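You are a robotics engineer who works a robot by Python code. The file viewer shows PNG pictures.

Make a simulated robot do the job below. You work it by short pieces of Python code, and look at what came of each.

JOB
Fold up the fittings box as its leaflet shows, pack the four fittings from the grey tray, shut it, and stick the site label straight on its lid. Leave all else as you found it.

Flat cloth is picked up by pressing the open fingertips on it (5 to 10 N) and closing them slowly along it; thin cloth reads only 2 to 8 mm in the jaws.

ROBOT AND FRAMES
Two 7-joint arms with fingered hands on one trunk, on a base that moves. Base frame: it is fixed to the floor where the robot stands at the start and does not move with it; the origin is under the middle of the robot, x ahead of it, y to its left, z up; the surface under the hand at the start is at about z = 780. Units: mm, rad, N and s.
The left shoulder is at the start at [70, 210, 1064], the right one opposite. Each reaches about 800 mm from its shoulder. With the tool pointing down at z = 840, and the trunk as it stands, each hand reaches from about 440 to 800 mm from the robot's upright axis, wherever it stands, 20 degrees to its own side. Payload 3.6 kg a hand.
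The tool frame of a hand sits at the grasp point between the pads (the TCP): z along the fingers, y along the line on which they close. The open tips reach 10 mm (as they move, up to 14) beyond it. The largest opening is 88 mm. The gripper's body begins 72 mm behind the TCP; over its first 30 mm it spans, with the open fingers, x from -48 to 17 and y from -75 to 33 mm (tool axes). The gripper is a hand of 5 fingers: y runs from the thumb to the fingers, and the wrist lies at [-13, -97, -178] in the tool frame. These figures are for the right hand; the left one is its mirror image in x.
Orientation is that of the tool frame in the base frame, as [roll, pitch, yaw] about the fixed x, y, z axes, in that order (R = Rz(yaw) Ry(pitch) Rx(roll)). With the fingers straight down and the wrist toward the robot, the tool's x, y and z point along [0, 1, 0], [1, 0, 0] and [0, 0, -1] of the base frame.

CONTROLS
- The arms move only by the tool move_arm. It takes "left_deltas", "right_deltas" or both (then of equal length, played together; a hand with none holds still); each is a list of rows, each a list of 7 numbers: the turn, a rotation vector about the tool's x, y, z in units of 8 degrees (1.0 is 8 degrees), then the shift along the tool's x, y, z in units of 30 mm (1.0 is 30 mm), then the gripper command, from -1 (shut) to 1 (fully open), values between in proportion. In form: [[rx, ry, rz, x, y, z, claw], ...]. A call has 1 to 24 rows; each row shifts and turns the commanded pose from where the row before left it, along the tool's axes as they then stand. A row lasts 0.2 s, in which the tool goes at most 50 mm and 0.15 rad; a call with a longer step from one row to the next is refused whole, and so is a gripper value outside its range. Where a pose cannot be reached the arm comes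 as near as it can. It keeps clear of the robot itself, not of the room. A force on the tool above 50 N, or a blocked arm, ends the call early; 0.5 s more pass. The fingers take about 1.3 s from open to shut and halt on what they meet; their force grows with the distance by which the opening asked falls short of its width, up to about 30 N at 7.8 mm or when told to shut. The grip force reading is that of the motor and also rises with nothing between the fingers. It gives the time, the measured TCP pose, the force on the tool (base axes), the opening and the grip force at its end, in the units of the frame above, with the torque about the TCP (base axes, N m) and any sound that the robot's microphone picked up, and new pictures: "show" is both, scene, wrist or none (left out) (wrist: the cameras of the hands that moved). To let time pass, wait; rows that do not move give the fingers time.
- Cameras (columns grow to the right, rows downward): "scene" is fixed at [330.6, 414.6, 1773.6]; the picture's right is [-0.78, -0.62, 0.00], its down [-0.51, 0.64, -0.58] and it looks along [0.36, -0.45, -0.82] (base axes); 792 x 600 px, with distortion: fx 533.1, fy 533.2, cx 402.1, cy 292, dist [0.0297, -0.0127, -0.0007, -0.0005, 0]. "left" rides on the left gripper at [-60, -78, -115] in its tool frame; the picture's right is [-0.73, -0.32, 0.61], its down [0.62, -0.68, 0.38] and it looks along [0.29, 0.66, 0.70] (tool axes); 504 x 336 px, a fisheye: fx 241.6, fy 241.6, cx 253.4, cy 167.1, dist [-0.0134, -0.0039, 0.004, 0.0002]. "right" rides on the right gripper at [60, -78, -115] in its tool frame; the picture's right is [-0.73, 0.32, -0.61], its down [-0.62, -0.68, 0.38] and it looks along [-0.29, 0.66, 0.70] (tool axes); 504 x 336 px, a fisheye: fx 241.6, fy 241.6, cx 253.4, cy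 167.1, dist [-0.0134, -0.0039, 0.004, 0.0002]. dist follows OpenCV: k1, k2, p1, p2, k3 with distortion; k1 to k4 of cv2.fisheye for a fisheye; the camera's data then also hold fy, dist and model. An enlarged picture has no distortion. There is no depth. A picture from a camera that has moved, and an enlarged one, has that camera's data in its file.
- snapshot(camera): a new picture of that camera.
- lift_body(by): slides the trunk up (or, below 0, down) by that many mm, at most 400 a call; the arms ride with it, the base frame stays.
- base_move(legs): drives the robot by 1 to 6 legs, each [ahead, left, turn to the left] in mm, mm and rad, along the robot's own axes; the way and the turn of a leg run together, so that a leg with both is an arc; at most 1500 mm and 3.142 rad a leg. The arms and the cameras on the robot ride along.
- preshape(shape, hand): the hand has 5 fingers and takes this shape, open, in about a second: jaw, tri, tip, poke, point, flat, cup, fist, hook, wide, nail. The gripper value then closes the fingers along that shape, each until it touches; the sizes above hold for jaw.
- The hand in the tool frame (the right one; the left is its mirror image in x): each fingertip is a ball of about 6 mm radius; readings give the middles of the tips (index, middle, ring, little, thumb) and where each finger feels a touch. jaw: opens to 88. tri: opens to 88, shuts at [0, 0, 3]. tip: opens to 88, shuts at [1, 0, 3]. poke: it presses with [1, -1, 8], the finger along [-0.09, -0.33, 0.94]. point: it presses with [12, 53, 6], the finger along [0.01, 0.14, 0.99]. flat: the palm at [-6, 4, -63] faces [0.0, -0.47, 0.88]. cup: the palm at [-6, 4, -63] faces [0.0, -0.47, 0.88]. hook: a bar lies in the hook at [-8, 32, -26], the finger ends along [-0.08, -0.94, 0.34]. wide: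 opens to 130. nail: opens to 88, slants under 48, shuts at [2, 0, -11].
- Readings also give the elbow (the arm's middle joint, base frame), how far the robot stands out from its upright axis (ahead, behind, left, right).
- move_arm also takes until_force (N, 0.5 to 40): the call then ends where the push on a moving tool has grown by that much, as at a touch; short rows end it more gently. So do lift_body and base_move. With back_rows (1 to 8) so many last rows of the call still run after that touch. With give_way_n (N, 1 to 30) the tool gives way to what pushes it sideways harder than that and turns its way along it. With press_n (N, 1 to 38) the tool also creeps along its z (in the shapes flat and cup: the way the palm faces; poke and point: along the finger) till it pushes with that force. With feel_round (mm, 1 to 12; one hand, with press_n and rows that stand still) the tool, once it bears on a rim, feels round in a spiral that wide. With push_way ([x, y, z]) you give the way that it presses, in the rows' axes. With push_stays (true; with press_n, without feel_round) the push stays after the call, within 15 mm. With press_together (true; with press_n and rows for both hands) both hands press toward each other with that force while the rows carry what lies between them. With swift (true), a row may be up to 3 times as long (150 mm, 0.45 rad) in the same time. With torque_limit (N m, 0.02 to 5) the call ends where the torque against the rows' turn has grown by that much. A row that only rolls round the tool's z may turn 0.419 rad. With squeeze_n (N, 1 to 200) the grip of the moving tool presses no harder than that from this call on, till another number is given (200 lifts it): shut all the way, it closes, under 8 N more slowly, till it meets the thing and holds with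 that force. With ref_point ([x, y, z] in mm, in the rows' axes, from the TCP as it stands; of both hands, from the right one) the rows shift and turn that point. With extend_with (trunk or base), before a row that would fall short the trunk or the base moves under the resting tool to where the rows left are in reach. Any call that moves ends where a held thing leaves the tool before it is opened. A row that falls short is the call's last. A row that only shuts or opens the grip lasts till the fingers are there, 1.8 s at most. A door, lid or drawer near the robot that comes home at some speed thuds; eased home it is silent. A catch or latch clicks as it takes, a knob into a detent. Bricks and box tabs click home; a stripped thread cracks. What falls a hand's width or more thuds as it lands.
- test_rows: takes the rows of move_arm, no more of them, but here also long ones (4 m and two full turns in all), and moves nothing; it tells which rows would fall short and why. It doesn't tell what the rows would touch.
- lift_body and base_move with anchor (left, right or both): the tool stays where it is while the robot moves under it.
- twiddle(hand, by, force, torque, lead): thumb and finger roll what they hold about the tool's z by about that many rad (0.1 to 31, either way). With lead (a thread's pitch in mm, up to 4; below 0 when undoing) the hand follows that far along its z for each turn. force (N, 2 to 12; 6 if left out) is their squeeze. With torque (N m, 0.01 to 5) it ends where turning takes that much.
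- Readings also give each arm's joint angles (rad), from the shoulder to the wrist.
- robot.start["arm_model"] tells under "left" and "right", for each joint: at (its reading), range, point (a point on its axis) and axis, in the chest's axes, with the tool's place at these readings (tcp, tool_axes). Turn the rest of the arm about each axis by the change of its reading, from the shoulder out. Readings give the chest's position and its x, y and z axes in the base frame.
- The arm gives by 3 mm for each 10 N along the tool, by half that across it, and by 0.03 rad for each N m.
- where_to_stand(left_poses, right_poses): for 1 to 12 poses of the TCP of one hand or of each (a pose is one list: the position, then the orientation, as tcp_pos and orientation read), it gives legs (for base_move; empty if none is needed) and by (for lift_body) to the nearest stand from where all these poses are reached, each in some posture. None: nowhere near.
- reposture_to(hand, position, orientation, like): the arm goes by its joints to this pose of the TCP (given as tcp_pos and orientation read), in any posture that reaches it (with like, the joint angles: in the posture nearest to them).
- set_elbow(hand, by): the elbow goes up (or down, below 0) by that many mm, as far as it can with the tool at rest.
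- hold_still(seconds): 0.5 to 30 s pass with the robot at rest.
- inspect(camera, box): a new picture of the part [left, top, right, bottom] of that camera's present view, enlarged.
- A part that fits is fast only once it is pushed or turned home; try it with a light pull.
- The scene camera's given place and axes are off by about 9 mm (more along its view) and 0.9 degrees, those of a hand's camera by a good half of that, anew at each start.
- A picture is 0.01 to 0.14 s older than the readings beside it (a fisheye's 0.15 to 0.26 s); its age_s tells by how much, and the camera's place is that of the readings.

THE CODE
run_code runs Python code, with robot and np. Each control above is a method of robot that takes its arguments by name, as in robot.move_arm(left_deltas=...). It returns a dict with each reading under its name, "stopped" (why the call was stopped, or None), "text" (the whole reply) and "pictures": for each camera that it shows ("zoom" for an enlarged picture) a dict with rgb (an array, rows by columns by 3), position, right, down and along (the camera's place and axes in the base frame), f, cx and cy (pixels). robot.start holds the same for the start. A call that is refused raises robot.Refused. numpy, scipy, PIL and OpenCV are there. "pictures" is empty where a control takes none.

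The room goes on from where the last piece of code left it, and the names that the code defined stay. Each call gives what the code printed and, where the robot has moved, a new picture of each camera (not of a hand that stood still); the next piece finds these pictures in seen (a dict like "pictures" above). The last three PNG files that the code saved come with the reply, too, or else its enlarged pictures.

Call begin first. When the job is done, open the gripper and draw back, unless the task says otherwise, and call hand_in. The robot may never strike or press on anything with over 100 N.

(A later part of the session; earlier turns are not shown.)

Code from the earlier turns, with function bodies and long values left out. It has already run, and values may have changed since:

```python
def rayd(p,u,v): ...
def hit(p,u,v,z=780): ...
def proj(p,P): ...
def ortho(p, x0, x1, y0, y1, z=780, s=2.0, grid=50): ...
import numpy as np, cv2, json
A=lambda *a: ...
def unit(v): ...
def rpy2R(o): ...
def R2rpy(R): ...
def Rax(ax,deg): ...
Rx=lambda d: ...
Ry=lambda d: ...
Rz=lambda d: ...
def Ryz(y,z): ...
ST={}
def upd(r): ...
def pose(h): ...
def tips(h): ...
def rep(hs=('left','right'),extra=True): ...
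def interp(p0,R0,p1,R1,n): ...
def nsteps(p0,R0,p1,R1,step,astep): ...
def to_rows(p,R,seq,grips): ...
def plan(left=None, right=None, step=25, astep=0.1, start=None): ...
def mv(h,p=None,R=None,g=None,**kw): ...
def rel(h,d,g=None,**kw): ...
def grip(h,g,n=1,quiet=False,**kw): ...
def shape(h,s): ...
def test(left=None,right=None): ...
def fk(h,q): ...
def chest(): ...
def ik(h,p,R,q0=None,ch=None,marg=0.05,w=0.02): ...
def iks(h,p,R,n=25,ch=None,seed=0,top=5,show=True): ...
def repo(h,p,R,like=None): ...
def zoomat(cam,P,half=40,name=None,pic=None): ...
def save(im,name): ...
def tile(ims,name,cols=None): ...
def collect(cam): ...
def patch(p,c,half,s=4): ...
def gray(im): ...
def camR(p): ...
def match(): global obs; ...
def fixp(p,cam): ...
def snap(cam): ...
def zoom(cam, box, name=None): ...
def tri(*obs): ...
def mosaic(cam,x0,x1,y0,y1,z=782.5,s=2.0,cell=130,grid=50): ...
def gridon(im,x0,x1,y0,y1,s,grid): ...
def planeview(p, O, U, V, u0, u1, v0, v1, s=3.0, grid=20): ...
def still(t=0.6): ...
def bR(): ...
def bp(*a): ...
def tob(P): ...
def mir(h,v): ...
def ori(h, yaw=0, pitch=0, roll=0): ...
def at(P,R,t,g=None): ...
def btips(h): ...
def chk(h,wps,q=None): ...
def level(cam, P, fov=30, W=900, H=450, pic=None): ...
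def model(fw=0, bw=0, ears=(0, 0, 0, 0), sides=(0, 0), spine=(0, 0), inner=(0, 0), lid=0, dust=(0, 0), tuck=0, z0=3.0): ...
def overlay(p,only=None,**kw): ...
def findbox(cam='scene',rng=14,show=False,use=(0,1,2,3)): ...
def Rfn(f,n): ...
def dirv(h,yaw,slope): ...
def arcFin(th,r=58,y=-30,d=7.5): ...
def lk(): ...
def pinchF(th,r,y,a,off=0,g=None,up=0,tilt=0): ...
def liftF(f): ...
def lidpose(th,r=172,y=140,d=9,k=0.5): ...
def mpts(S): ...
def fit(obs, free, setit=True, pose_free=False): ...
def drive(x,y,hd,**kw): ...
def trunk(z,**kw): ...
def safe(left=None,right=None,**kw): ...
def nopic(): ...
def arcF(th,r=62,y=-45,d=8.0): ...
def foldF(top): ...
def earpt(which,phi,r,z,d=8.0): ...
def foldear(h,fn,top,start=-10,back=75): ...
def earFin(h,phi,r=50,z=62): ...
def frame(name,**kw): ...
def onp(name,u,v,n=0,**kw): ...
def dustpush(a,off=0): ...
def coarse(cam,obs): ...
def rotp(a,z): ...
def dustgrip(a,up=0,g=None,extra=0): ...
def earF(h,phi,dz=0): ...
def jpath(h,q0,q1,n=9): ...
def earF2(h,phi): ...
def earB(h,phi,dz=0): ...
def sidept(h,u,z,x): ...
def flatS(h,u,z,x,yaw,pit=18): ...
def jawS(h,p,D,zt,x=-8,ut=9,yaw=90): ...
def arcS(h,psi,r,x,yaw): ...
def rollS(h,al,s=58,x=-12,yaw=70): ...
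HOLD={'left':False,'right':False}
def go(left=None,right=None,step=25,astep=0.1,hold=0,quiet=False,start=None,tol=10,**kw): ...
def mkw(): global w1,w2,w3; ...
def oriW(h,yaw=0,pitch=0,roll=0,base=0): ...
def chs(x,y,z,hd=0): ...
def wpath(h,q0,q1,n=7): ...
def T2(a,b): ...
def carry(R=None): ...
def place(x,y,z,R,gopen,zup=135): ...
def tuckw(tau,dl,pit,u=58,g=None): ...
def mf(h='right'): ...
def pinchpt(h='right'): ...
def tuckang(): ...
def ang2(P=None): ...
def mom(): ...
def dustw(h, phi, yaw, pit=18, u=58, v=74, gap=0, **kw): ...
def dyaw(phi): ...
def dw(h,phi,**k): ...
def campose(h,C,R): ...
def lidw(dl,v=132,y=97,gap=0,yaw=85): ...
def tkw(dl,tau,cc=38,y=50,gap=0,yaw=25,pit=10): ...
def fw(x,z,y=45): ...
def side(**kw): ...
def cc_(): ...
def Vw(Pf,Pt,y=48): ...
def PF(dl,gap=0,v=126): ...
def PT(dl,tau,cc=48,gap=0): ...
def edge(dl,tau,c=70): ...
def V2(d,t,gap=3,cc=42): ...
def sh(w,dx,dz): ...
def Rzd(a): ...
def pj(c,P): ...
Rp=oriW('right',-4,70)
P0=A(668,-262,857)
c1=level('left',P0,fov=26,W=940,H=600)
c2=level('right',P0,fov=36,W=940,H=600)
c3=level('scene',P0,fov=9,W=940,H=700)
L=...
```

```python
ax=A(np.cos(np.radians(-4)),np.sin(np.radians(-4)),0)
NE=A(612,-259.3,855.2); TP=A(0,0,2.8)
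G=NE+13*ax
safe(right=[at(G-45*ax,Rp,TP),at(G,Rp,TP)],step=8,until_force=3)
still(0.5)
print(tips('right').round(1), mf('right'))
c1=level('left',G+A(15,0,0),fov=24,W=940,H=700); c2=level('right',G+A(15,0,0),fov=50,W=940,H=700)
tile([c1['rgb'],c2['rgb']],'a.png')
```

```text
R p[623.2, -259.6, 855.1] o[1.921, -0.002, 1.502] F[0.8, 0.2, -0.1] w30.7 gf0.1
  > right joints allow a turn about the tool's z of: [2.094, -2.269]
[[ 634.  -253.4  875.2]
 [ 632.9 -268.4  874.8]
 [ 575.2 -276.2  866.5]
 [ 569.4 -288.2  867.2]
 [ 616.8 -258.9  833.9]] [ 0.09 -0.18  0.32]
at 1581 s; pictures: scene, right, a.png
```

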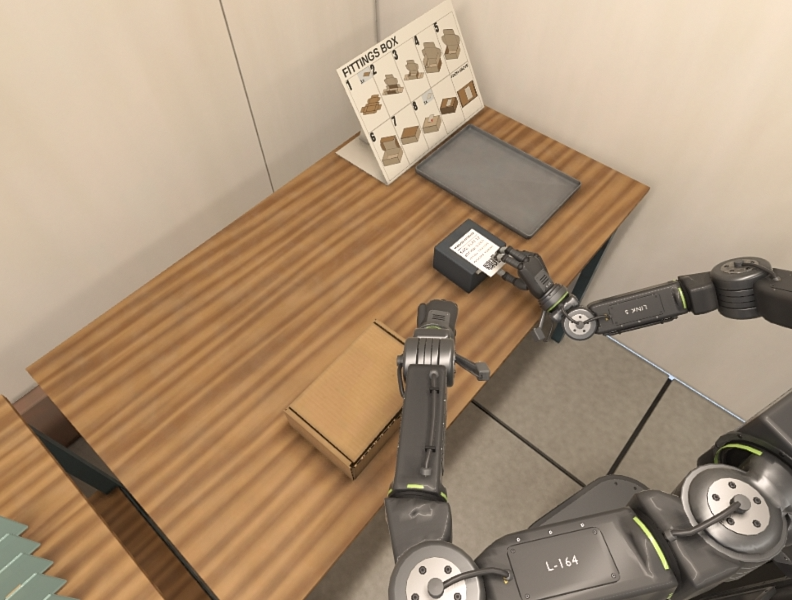

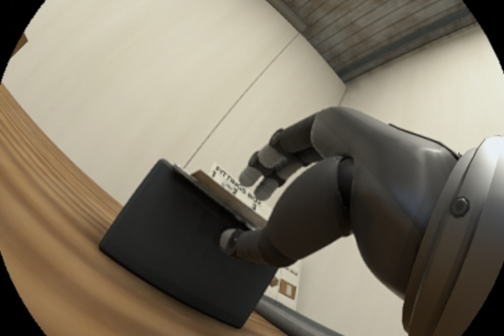

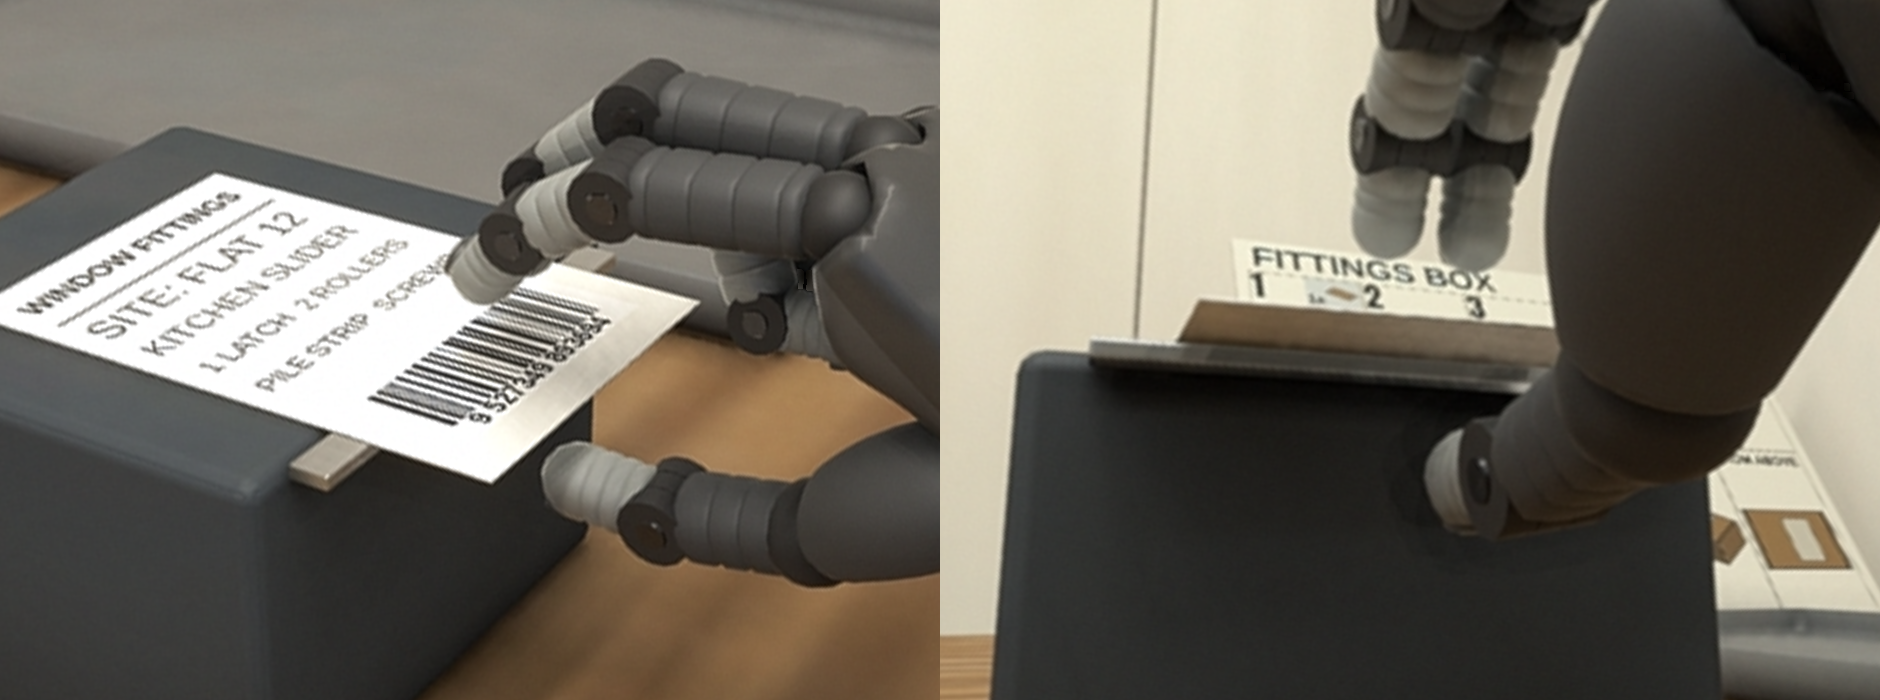

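```python
G2=G+A(0,0,1.2)
safe(right=[at(G2,Rp,TP)],step=3,quiet=True)
grip('right',-0.8,2)
print(tips('right').round(1))
grip('right',-1,4,squeeze_n=7); HOLD['right']=True
still(0.6)
print(tips('right').round(1), mf('right'))
c1=level('left',G+A(35,0,0),fov=28,W=940,H=700); c2=level('right',G+A(15,0,0),fov=50,W=940,H=700)
tile([c1['rgb'],c2['rgb']],'a.png')
```

```text
R p[621.2, -261.8, 858.2] o[1.917, 0.005, 1.503] F[0.5, -0.2, 0.9] w10.1 gf0.0
  > left_mean force: [0.33, -0.05, -0.02]
  > right_mean force: [-0.19, 0.17, -0.39]
  > right joints allow a turn about the tool's z of: [2.094, -2.269]
[[ 628.1 -255.7  867.8]
 [ 627.3 -270.3  867.2]
 [ 574.9 -279.5  867.9]
 [ 567.8 -290.4  869.5]
 [ 620.2 -261.9  847.4]]
R p[620.9, -261.7, 858.6] o[1.915, 0.005, 1.5] F[-0.7, -1.1, 2.0] w0.1 gf6.6
  > left_mean force: [-0.04, -0.11, -0.14]
  > right_mean force: [-0.2, 0.08, 0.48]
  > right_touch: [[7.9, 0.1, 5.7], [-8.6, -0.1, 5.1], -, -, [0.0, -1.7, -1.4]]
  > right joints allow a turn about the tool's z of: [2.094, -2.269]
[[ 626.1 -254.7  859.6]
 [ 624.2 -270.2  861.6]
 [ 566.5 -278.8  871.8]
 [ 562.2 -289.7  873.8]
 [ 620.5 -261.8  852.4]] [-0.44 -0.28  1.73]
at 1586 s; pictures: scene, right, a.png
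```

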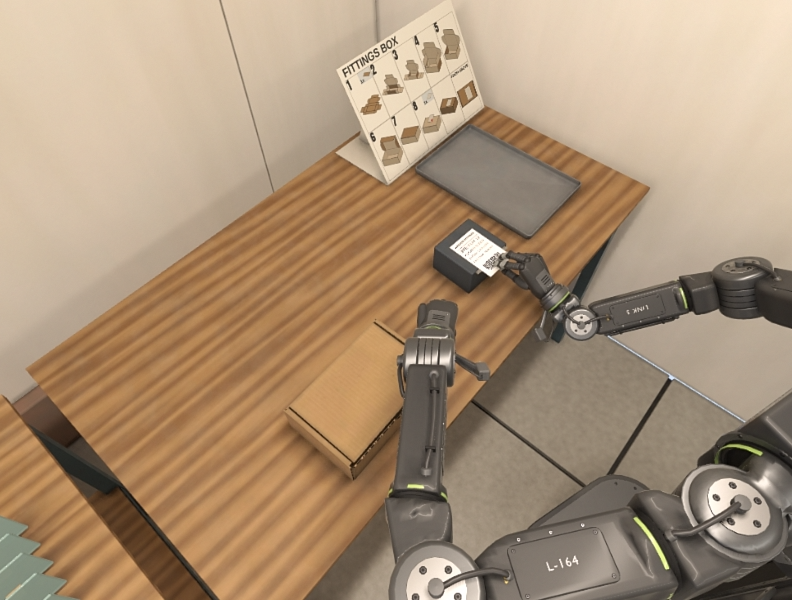

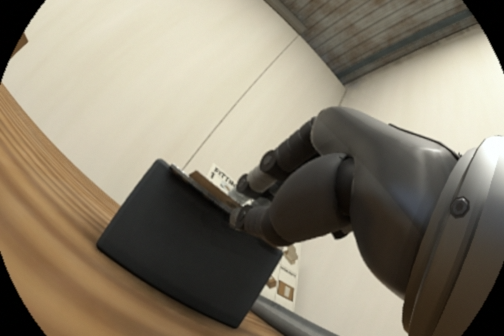

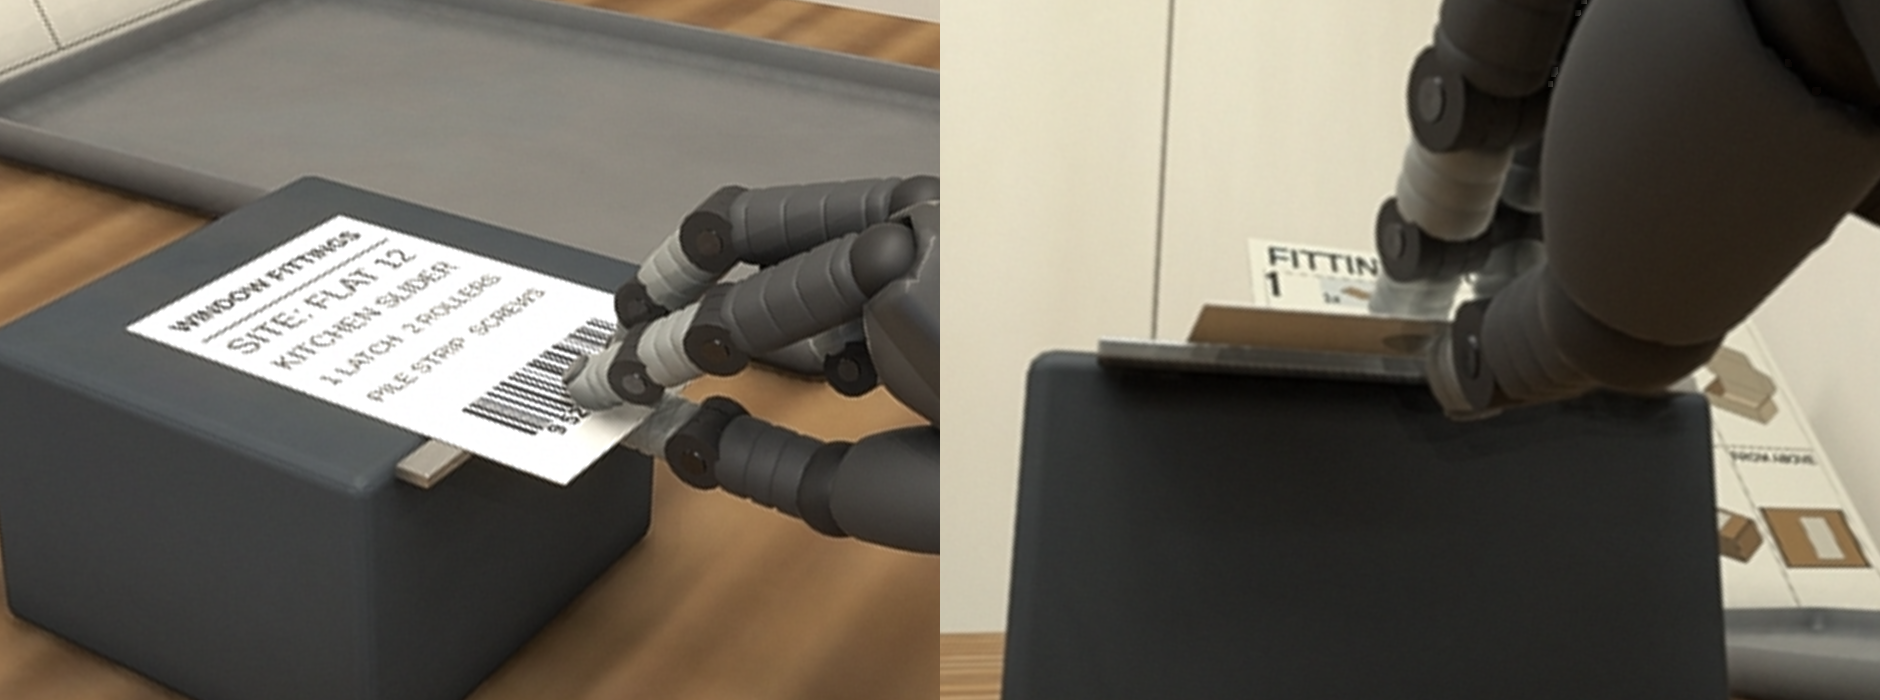

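```python
p,R=pose('right')
safe(right=[(p+A(0,0,8),R)],step=2,until_force=6)
still(0.5); print(((tips('right')-pose('right')[0])@pose('right')[1]).round(1), mf('right'))
c1=level('left',G+A(35,0,0),fov=28,W=940,H=700); c2=level('right',G+A(15,0,0),fov=50,W=940,H=700)
tile([c1['rgb'],c2['rgb']],'a.png')
```

```text
R p[620.6, -261.8, 864.7] o[1.916, 0.005, 1.503] F[-0.5, -0.6, 0.7] w0.1 gf7.2
  > right_touch: [[8.1, -1.8, 5.2], [-8.0, -0.5, 3.9], -, -, [-0.6, -2.0, 0.4]]
  > right joints allow a turn about the tool's z of: [1.92, -2.269]
[[  7.5   2.5   4.2]
 [ -8.1   4.    2.8]
 [-20.6  -5.2 -55.4]
 [-31.7  -5.  -58.4]
 [  0.1  -6.    1.8]] [-0.55  0.08  0.46]
at 1588 s; pictures: scene, right, a.png
```

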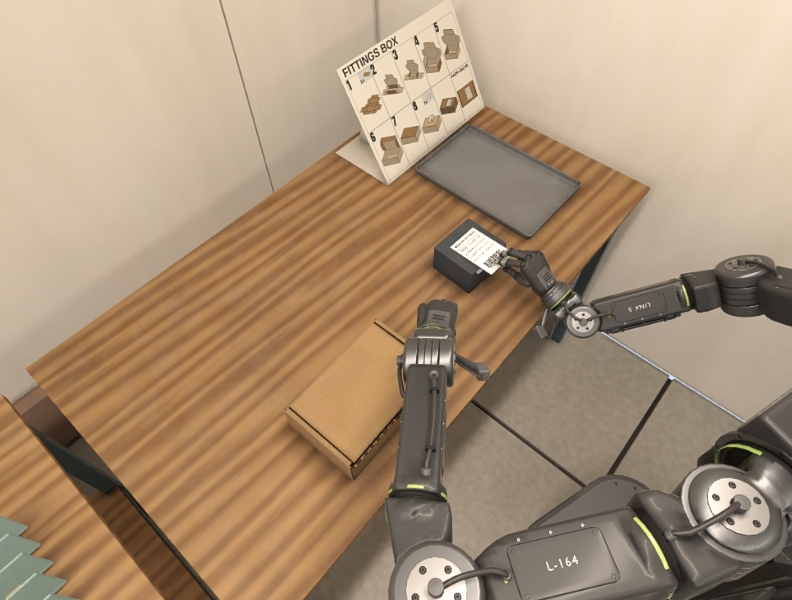

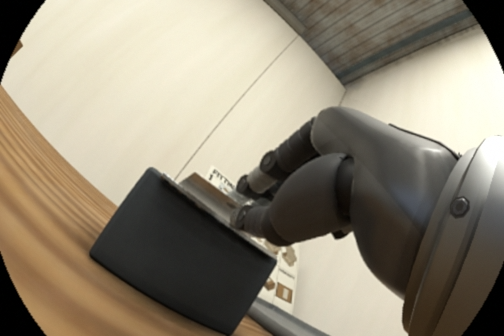

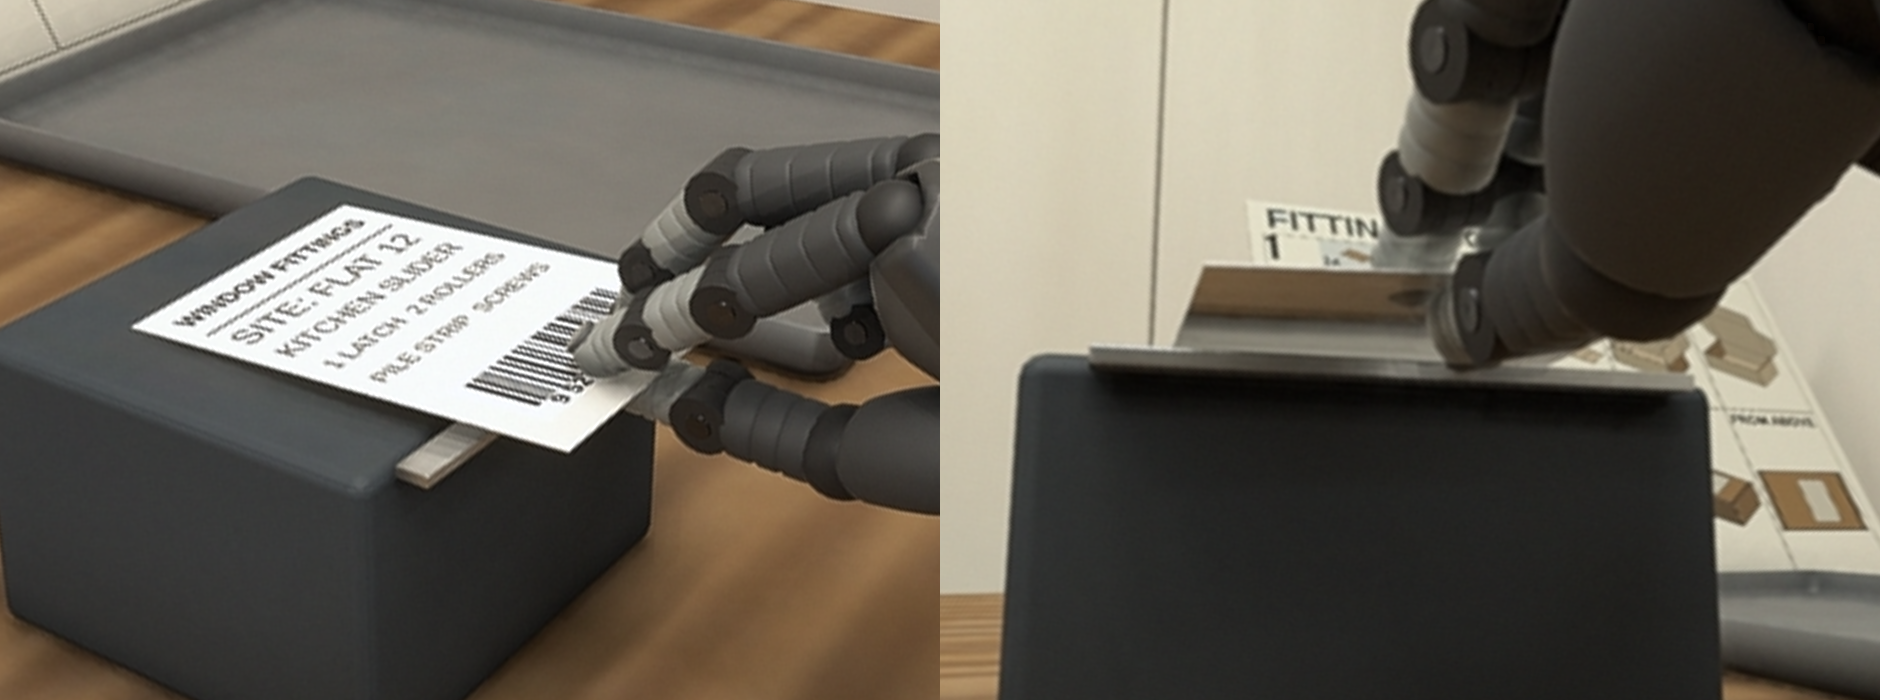

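```python
p,R=pose('right')
safe(right=[(p+A(2,0,30),R),(p+A(4,0,80),R)],step=4)
still(0.5); p,R=pose('right'); print(((tips('right')-p)@R).round(1), mf('right'))
P=p+R@A(0,0,45)
c1=level('left',P,fov=30,W=940,H=700); c3=level('scene',P,fov=10,W=940,H=700)
tile([c1['rgb'],c3['rgb']],'a.png')
```

```text
R p[624.7, -259.6, 945.2] o[1.916, 0.005, 1.503] F[0.1, 0.0, 0.1] w0.1 gf6.1
  > right_touch: [[7.7, -1.2, 2.5], [-6.5, 0.7, 3.2], -, -, [1.0, -0.9, 3.1]]
  > right joints allow a turn about the tool's z of: [1.571, -2.269]
[[  7.9   2.6   4. ]
 [ -6.7   4.1   4.5]
 [-21.6  -4.2 -55.1]
 [-31.7  -5.  -58.4]
 [  1.7  -4.6   2.2]] [-0.04  0.04 -0.11]
at 1594 s; pictures: scene, right, a.png
```

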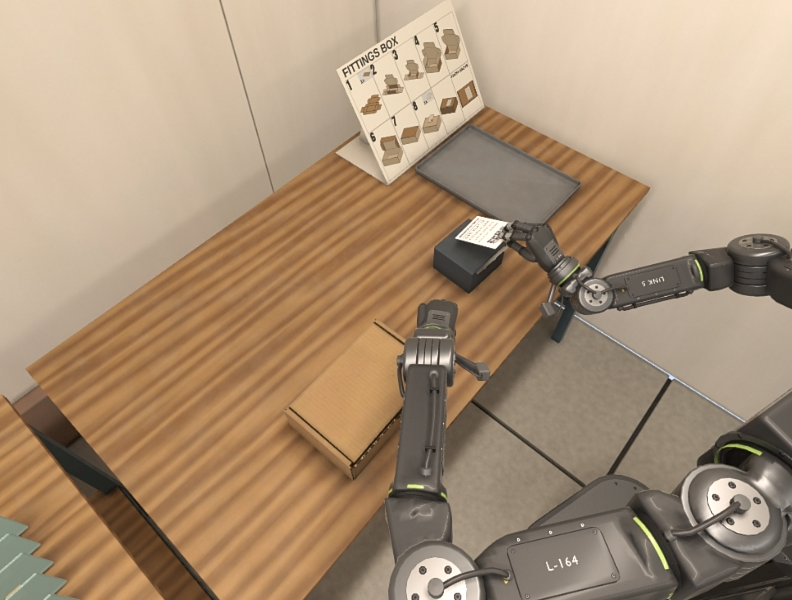

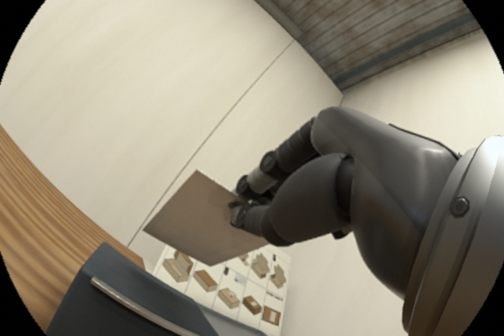

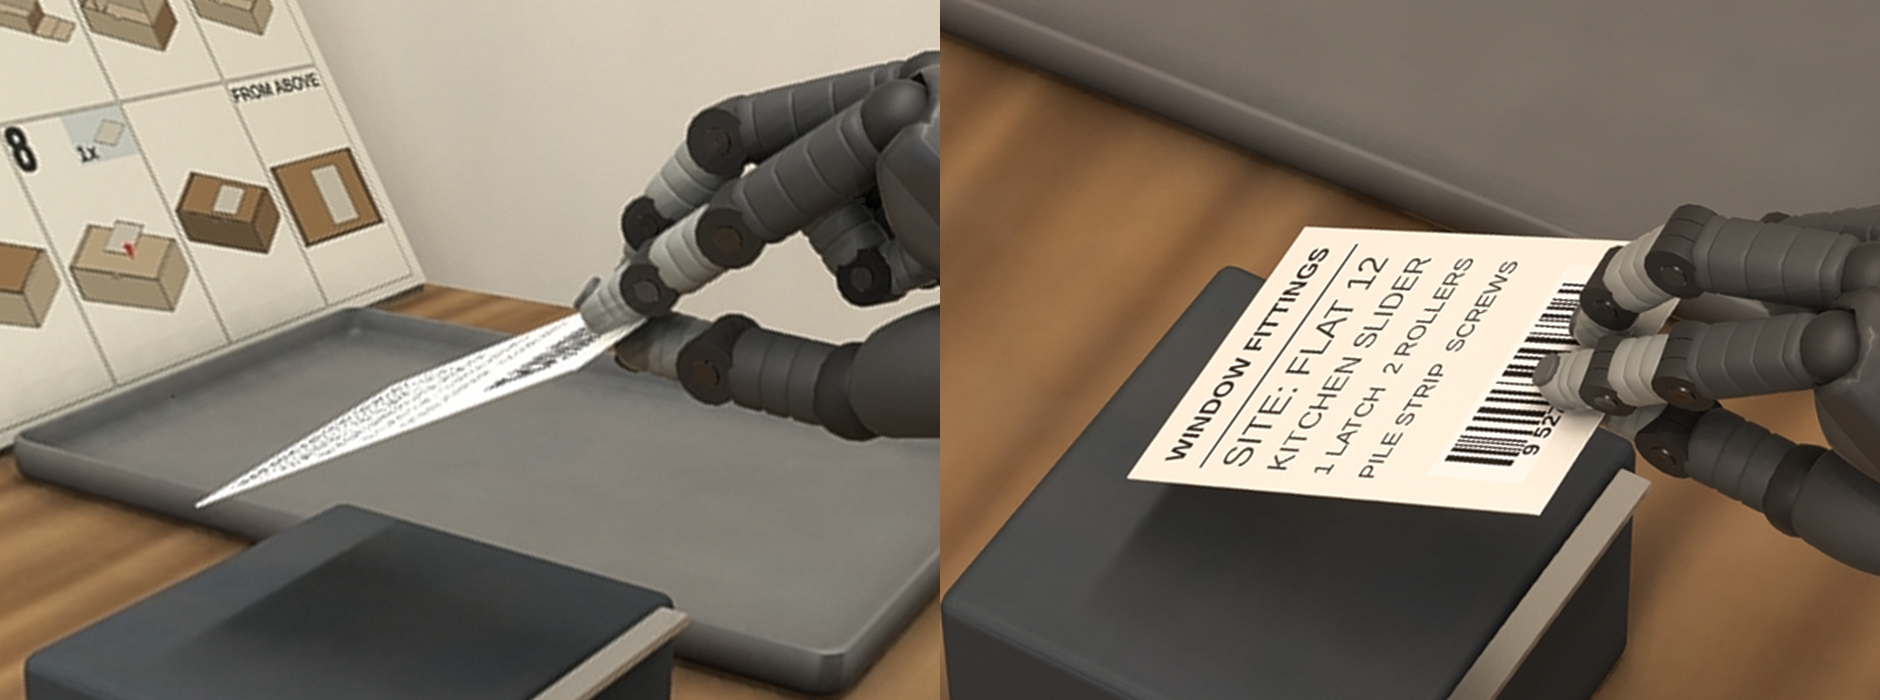

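```python
trunk(1230)
print(pose('right')[0],pose('left')[0])
p,R=pose('right')
# bring right hand to a carry place in front of the chest
safe(right=[(A(560,-190,1030),oriW('right',5,68))],step=12,astep=0.05)
drive(110,298,-29)
p,R=pose('right'); print(tob(p),R.round(2),tob(pose('left')[0]),ST['right_joint angles'])
P=p+R@A(0,-8,45)
c1=level('left',P,fov=36,W=940,H=700); c2=level('right',P,fov=60,W=940,H=700); c3=level('scene',P,fov=11,W=940,H=700)
tile([c1['rgb'],c2['rgb']],'a.png'); save(c3['rgb'],'b.png')
```

```text
chest [23.9, -72.5, 1228.7] None
[ 625.1 -260.7 1023.3] [ 585.    -6.1 1028.2]
R p[559.6, -189.9, 1032.5] o[1.962, -0.001, 1.656] F[-0.6, 0.1, -0.4] w0.1 gf7.4
  > right_touch: [[8.5, -1.4, 3.3], [-7.9, -0.2, 3.8], -, -, [1.0, -1.0, 2.2]]
  > right joints allow a turn about the tool's z of: [1.396, -2.443]
base [114.5, 301.3, -0.503] None
[-25.91 -38.81 252.1 ] [[ 0.08  0.38  0.92]
 [ 1.   -0.03 -0.07]
 [ 0.    0.92 -0.38]] [ 28.81 139.97 249.2 ] [0.932, 0.417, -1.564, 1.824, -0.981, -1.058, 1.831]
at 1601 s; pictures: scene, right, left, a.png, b.png
```

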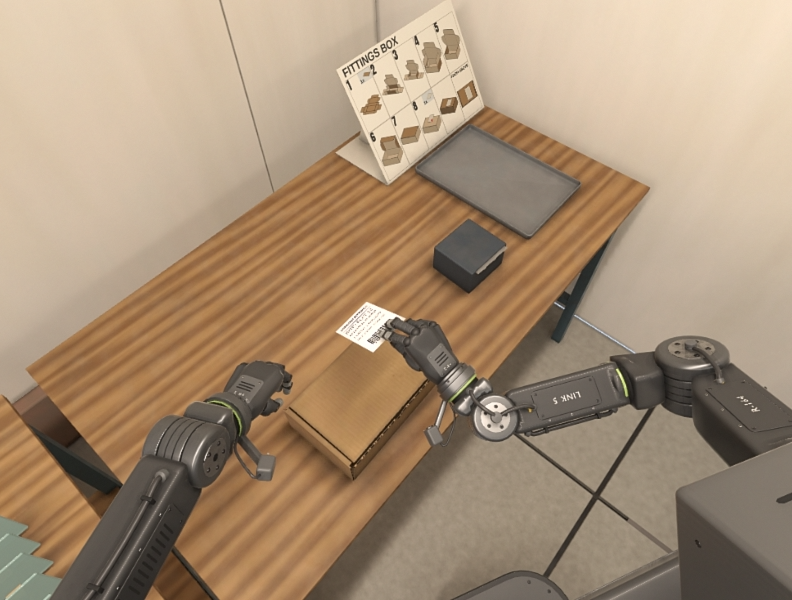

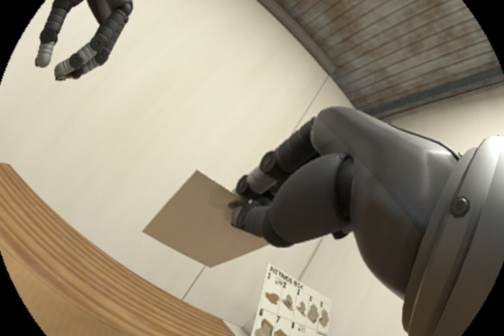

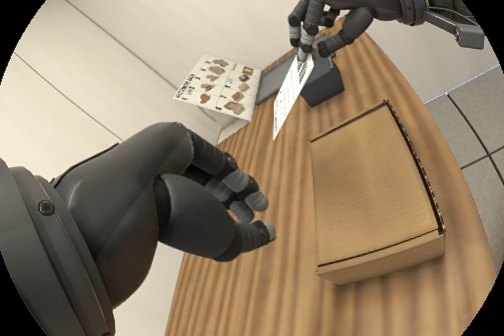

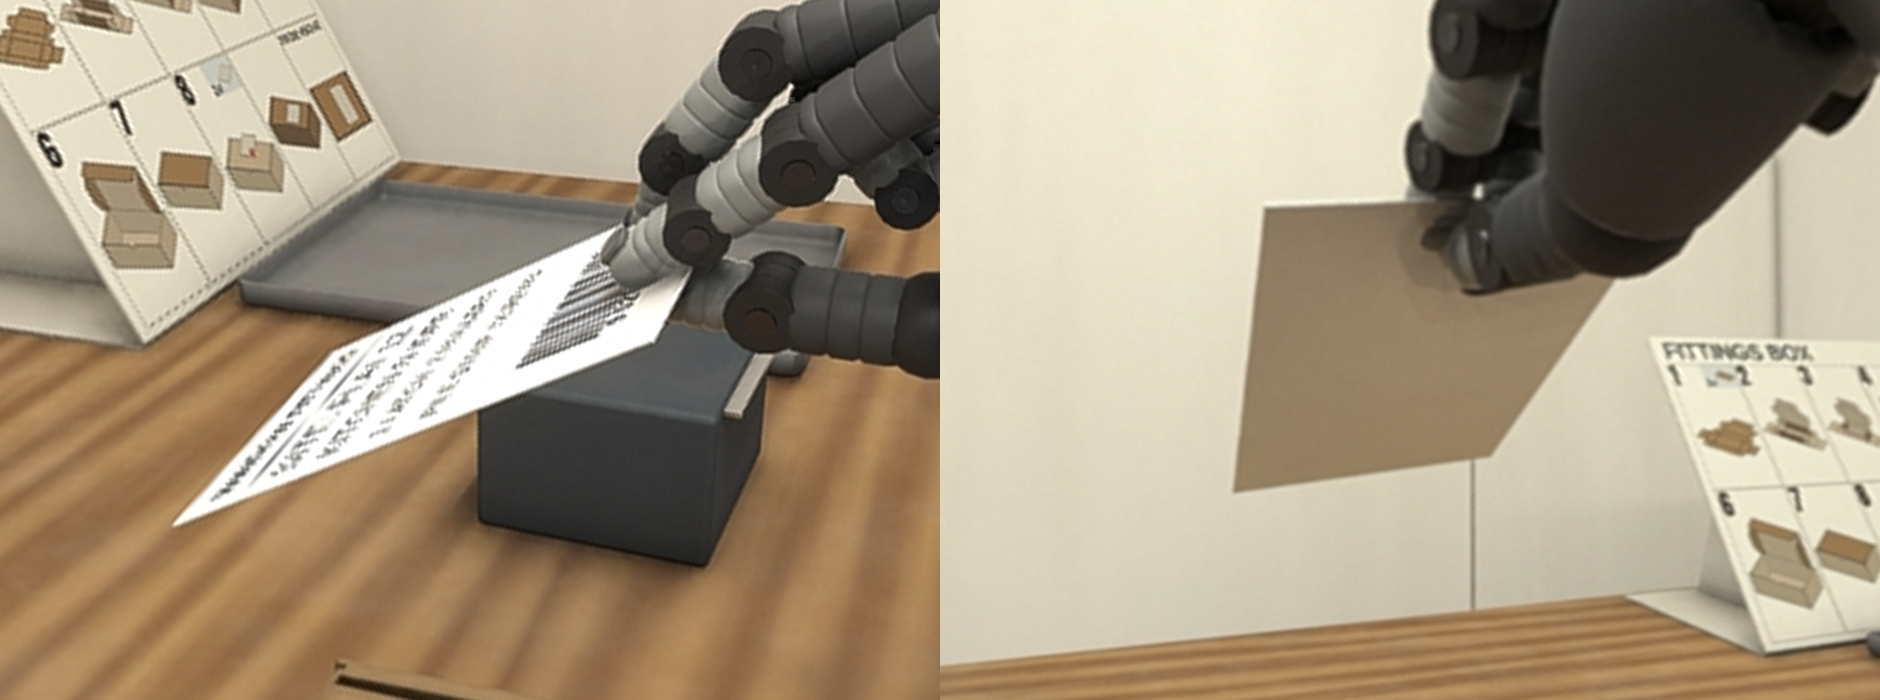

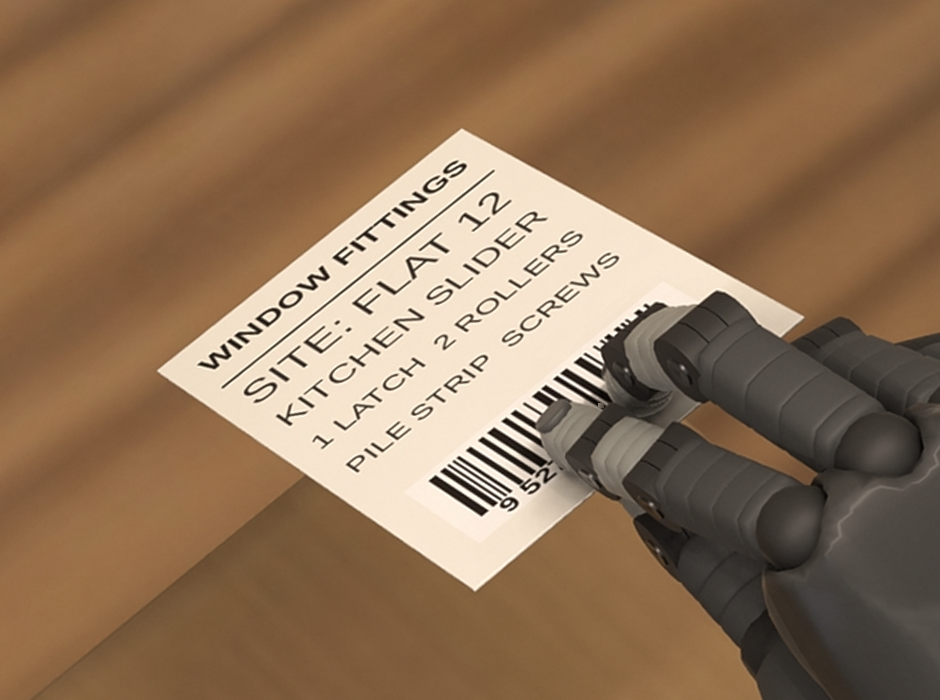

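```python
from scipy.optimize import least_squares
from scipy.spatial.transform import Rotation as Ro
LW,LL=76.5,114.0
LC={'FL':A(LL/2,LW/2,0),'FR':A(LL/2,-LW/2,0),'NR':A(-LL/2,-LW/2,0),'NL':A(-LL/2,LW/2,0)}
def fitlab(obs,c0,R0=np.eye(3),shift=True):
    def res(x):
        Rl=Ro.from_rotvec(x[3:6]).as_matrix()@R0; r=[]
        for (c,k,u,v) in obs:
            P=c0+x[:3]+Rl@LC[k]
            if shift and c is obs_scene[0]: P=P+x[6:9]
            d=np.linalg.norm(P-c['position']); r+=list((pj(c,P)-A(u,v))*d/c['f'])
        r+=list(x[6:9]*0.15)
        return r
    s=least_squares(res,np.zeros(9)); x=s.x
    return c0+x[:3],Ro.from_rotvec(x[3:6]).as_matrix()@R0,np.round(s.fun,1),x[6:9].round(1)
obs_scene=[c3]
obs=[(c1,'FL',173,526),(c1,'FR',333,351),(c1,'NL',655,343),(c2,'NL',1265-940,208),(c2,'FL',1233-940,493),(c2,'FR',1491-940,456),
     (c3,'FL',158,371),(c3,'FR',462,129),(c3,'NR',804,318),(c3,'NL',475,591)]
lc,lR,rs,shf=fitlab(obs,P,Ro.from_euler('y',30,degrees=True).as_matrix())
print(rs,shf); print('world ypr',Ro.from_matrix(lR).as_euler('ZYX',degrees=True))
LT=(R.T@(lc-p),R.T@lR); print(LT[0].round(1),LT[1].round(3))
print({k:(LT[0]+LT[1]@v).round(1) for k,v in LC.items()})
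b1=level('left',bp(0,0,80),fov=62,W=940,H=800); b3=level('scene',bp(0,0,80),fov=19,W=940,H=800)
tile([overlay(b1,['lid','front'],lid=91,tuck=90),overlay(b3,['lid','front'],lid=91,tuck=90)],'a.png')
```

```text
[ 0.4  1.5 -0.3  2.1 -1.   1.6  1.1 -1.2  0.7 -1.6  0.3 -1.9  0.  -0.   0.2 -0.  -0.   0.  -0.2 -0.  -0.1  0.2 -0.1] [-0.9  1.  -0.7]
world ypr [-6.59 30.19 -7.01]
[-2.8 -9.6 49.6] [[-0.03  0.99  0.1 ]
 [-0.14 -0.11  0.98]
 [ 0.99  0.02  0.14]]
{'FL': array([ 33.3, -21.5, 106.8]), 'FR': array([-42.7, -13.2, 105.4]), 'NR': array([-39. ,   2.2,  -7.5]), 'NL': array([37.1, -6. , -6.1])}
at 1601 s; pictures: a.png
```

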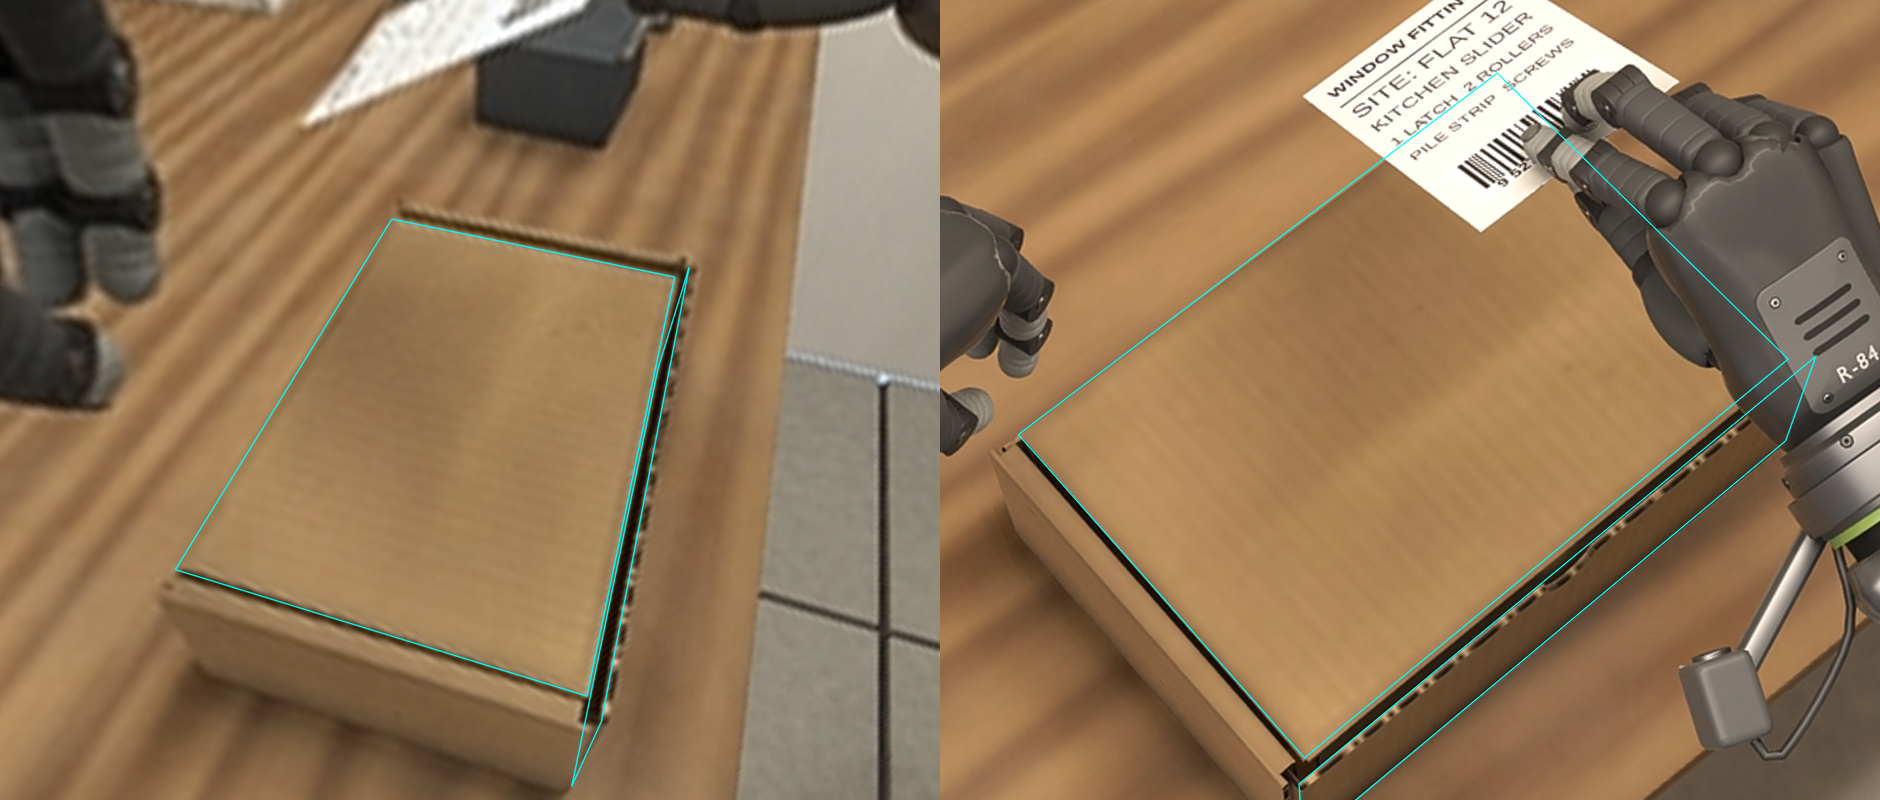

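```python
Rb=bR() if callable(bR) else bR
def labpose(fx,fy,fz,tilt,yaw=0):
    Rl=Rb@Ro.from_euler('ZY',[yaw,tilt],degrees=True).as_matrix()
    lc=bp(fx,fy,fz)-Rl@A(LL/2,0,0); R=Rl@LT[1].T
    return (lc-R@LT[0],R)
w=labpose(57,-19,95,31)
print(tob(w[0]),w[1].round(2), ik('right',w[0],w[1],ST['right_joint angles'])[:3])
shape('left','poke')
safe(right=[labpose(57,-19,140,31),w],step=8,astep=0.03)
PK=A(-1,-1,8); Rk=ori('left',90,19)
safe(left=[at(bp(70,60,190),Rk,PK)],step=15)
print(btips('left'), btips('right'))
def drawlab(c,lc,Rl,col=(255,0,0),im=None):
    im=c['rgb'].copy() if im is None else im
    q=np.array([pj(c,lc+Rl@LC[k]) for k in ('FL','FR','NR','NL')]); cv2.polylines(im,[np.round(q).astype(np.int32)],True,col,1,cv2.LINE_AA); return im
def look(tgt=True):
    p,R=pose('right')
    c1=level('left',bp(0,-19,95),fov=50,W=940,H=800); c3=level('scene',bp(0,-10,90),fov=14,W=940,H=800)
    ims=[]
    for c in (c1,c3):
        im=np.array(overlay(c,['lid'],lid=91)); 
        if tgt: im=drawlab(c,bp(0,-19,81),Rb,(255,0,0),im)
        ims.append(im)
    tile(ims,'a.png'); return c1,c3
c1,c3=look()
```

```text
[-33.69 -18.13 152.9 ] [[ 0.02  0.39  0.92]
 [ 0.99 -0.11  0.02]
 [ 0.11  0.91 -0.39]] (array([ 0.81,  0.33, -1.67,  1.55, -1.22, -1.07,  2.2 ]), np.float64(0.013555993923352766), np.float64(0.006761649113516658))
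R p[618.1, 118.2, 930.7] o[1.978, -0.105, 1.545] F[-0.1, 0.3, -0.6] w0.1 gf7.4
  > right_touch: [[6.4, -3.2, 2.4], [-7.4, -0.4, 3.1], -, -, [0.3, -2.2, 2.8]]
  > right joints allow a turn about the tool's z of: [1.571, -2.443]
L p[721.0, 197.3, 977.0] o[2.812, 0.0, 0.0] F[-0.4, -0.7, -0.4] w0.0 gf0.0
  > right_touch: [[8.3, -0.4, 3.9], [-8.4, -0.5, 2.0], -, -, [0.2, -0.8, 3.5]]
  > left joints allow a turn about the tool's z of: [0.873, -0.349]
[[ 66.4  58.8 194.5]
 [ 75.4  77.2 233.3]
 [ 89.   81.7 239. ]
 [100.6  84.5 243.7]
 [ 63.3  75.2 229.4]] [[-29.7  -9.3 153. ]
 [-30.7 -26.6 152. ]
 [-87.9 -39.8 166.3]
 [-91.5 -49.8 165.8]
 [-35.2 -17.4 144.9]]
at 1608 s; pictures: scene, right, left, a.png
```

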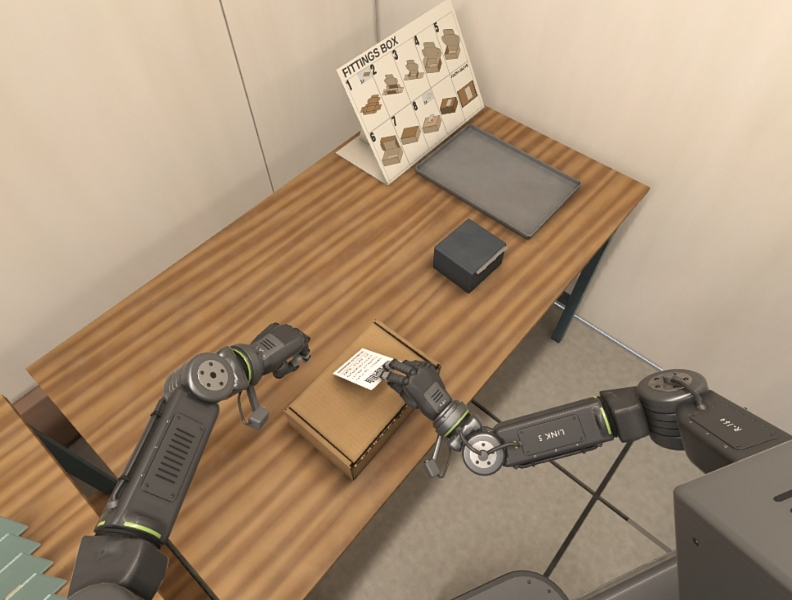

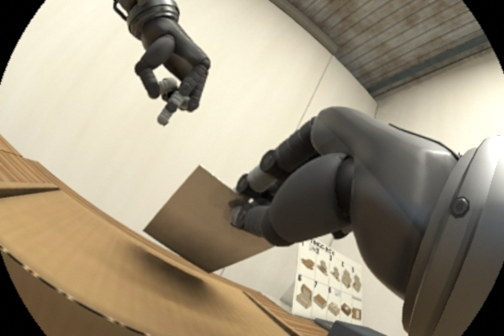

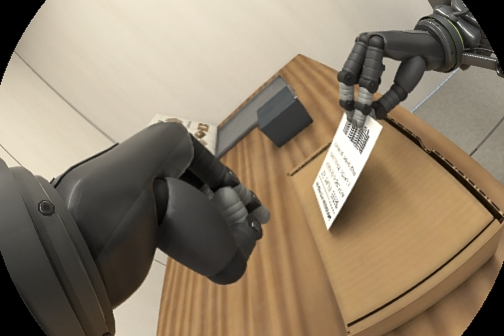

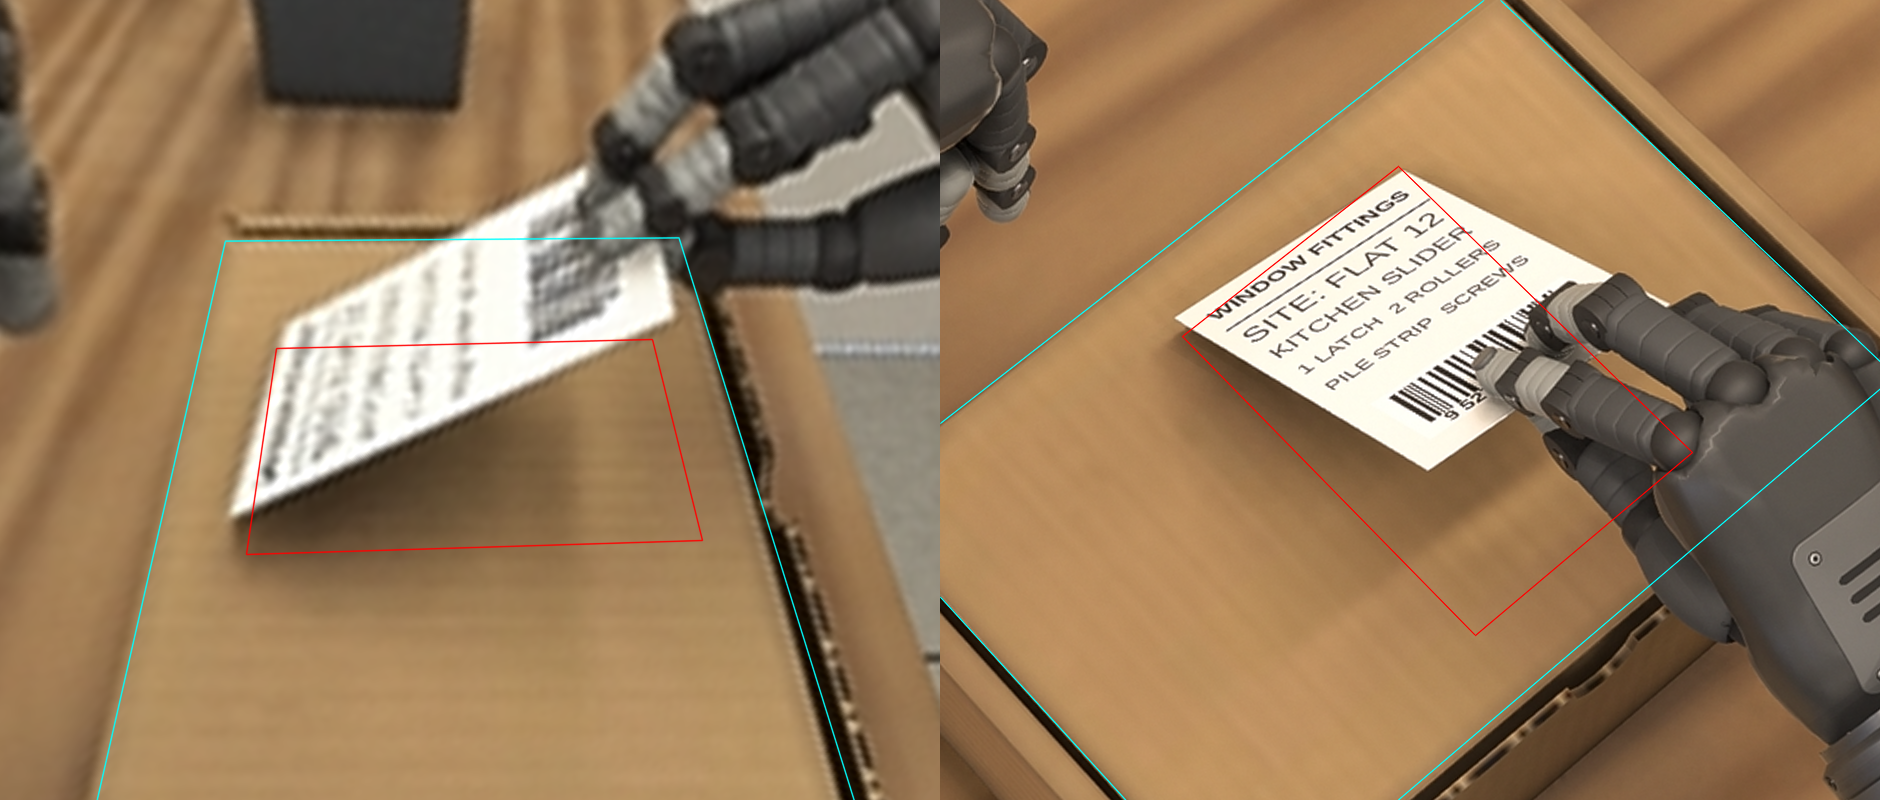

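```python
p,R=pose('right'); P=p+R@A(0,-8,45)
c1=level('left',P,fov=40,W=940,H=700); c2=level('right',P,fov=60,W=940,H=700); c3=level('scene',bp(0,0,80),fov=19,W=1500,H=1300)
tile([c1['rgb'],c2['rgb']],'a.png'); save(c3['rgb'],'b.png')
```

```text
at 1608 s; pictures: a.png, b.png
```

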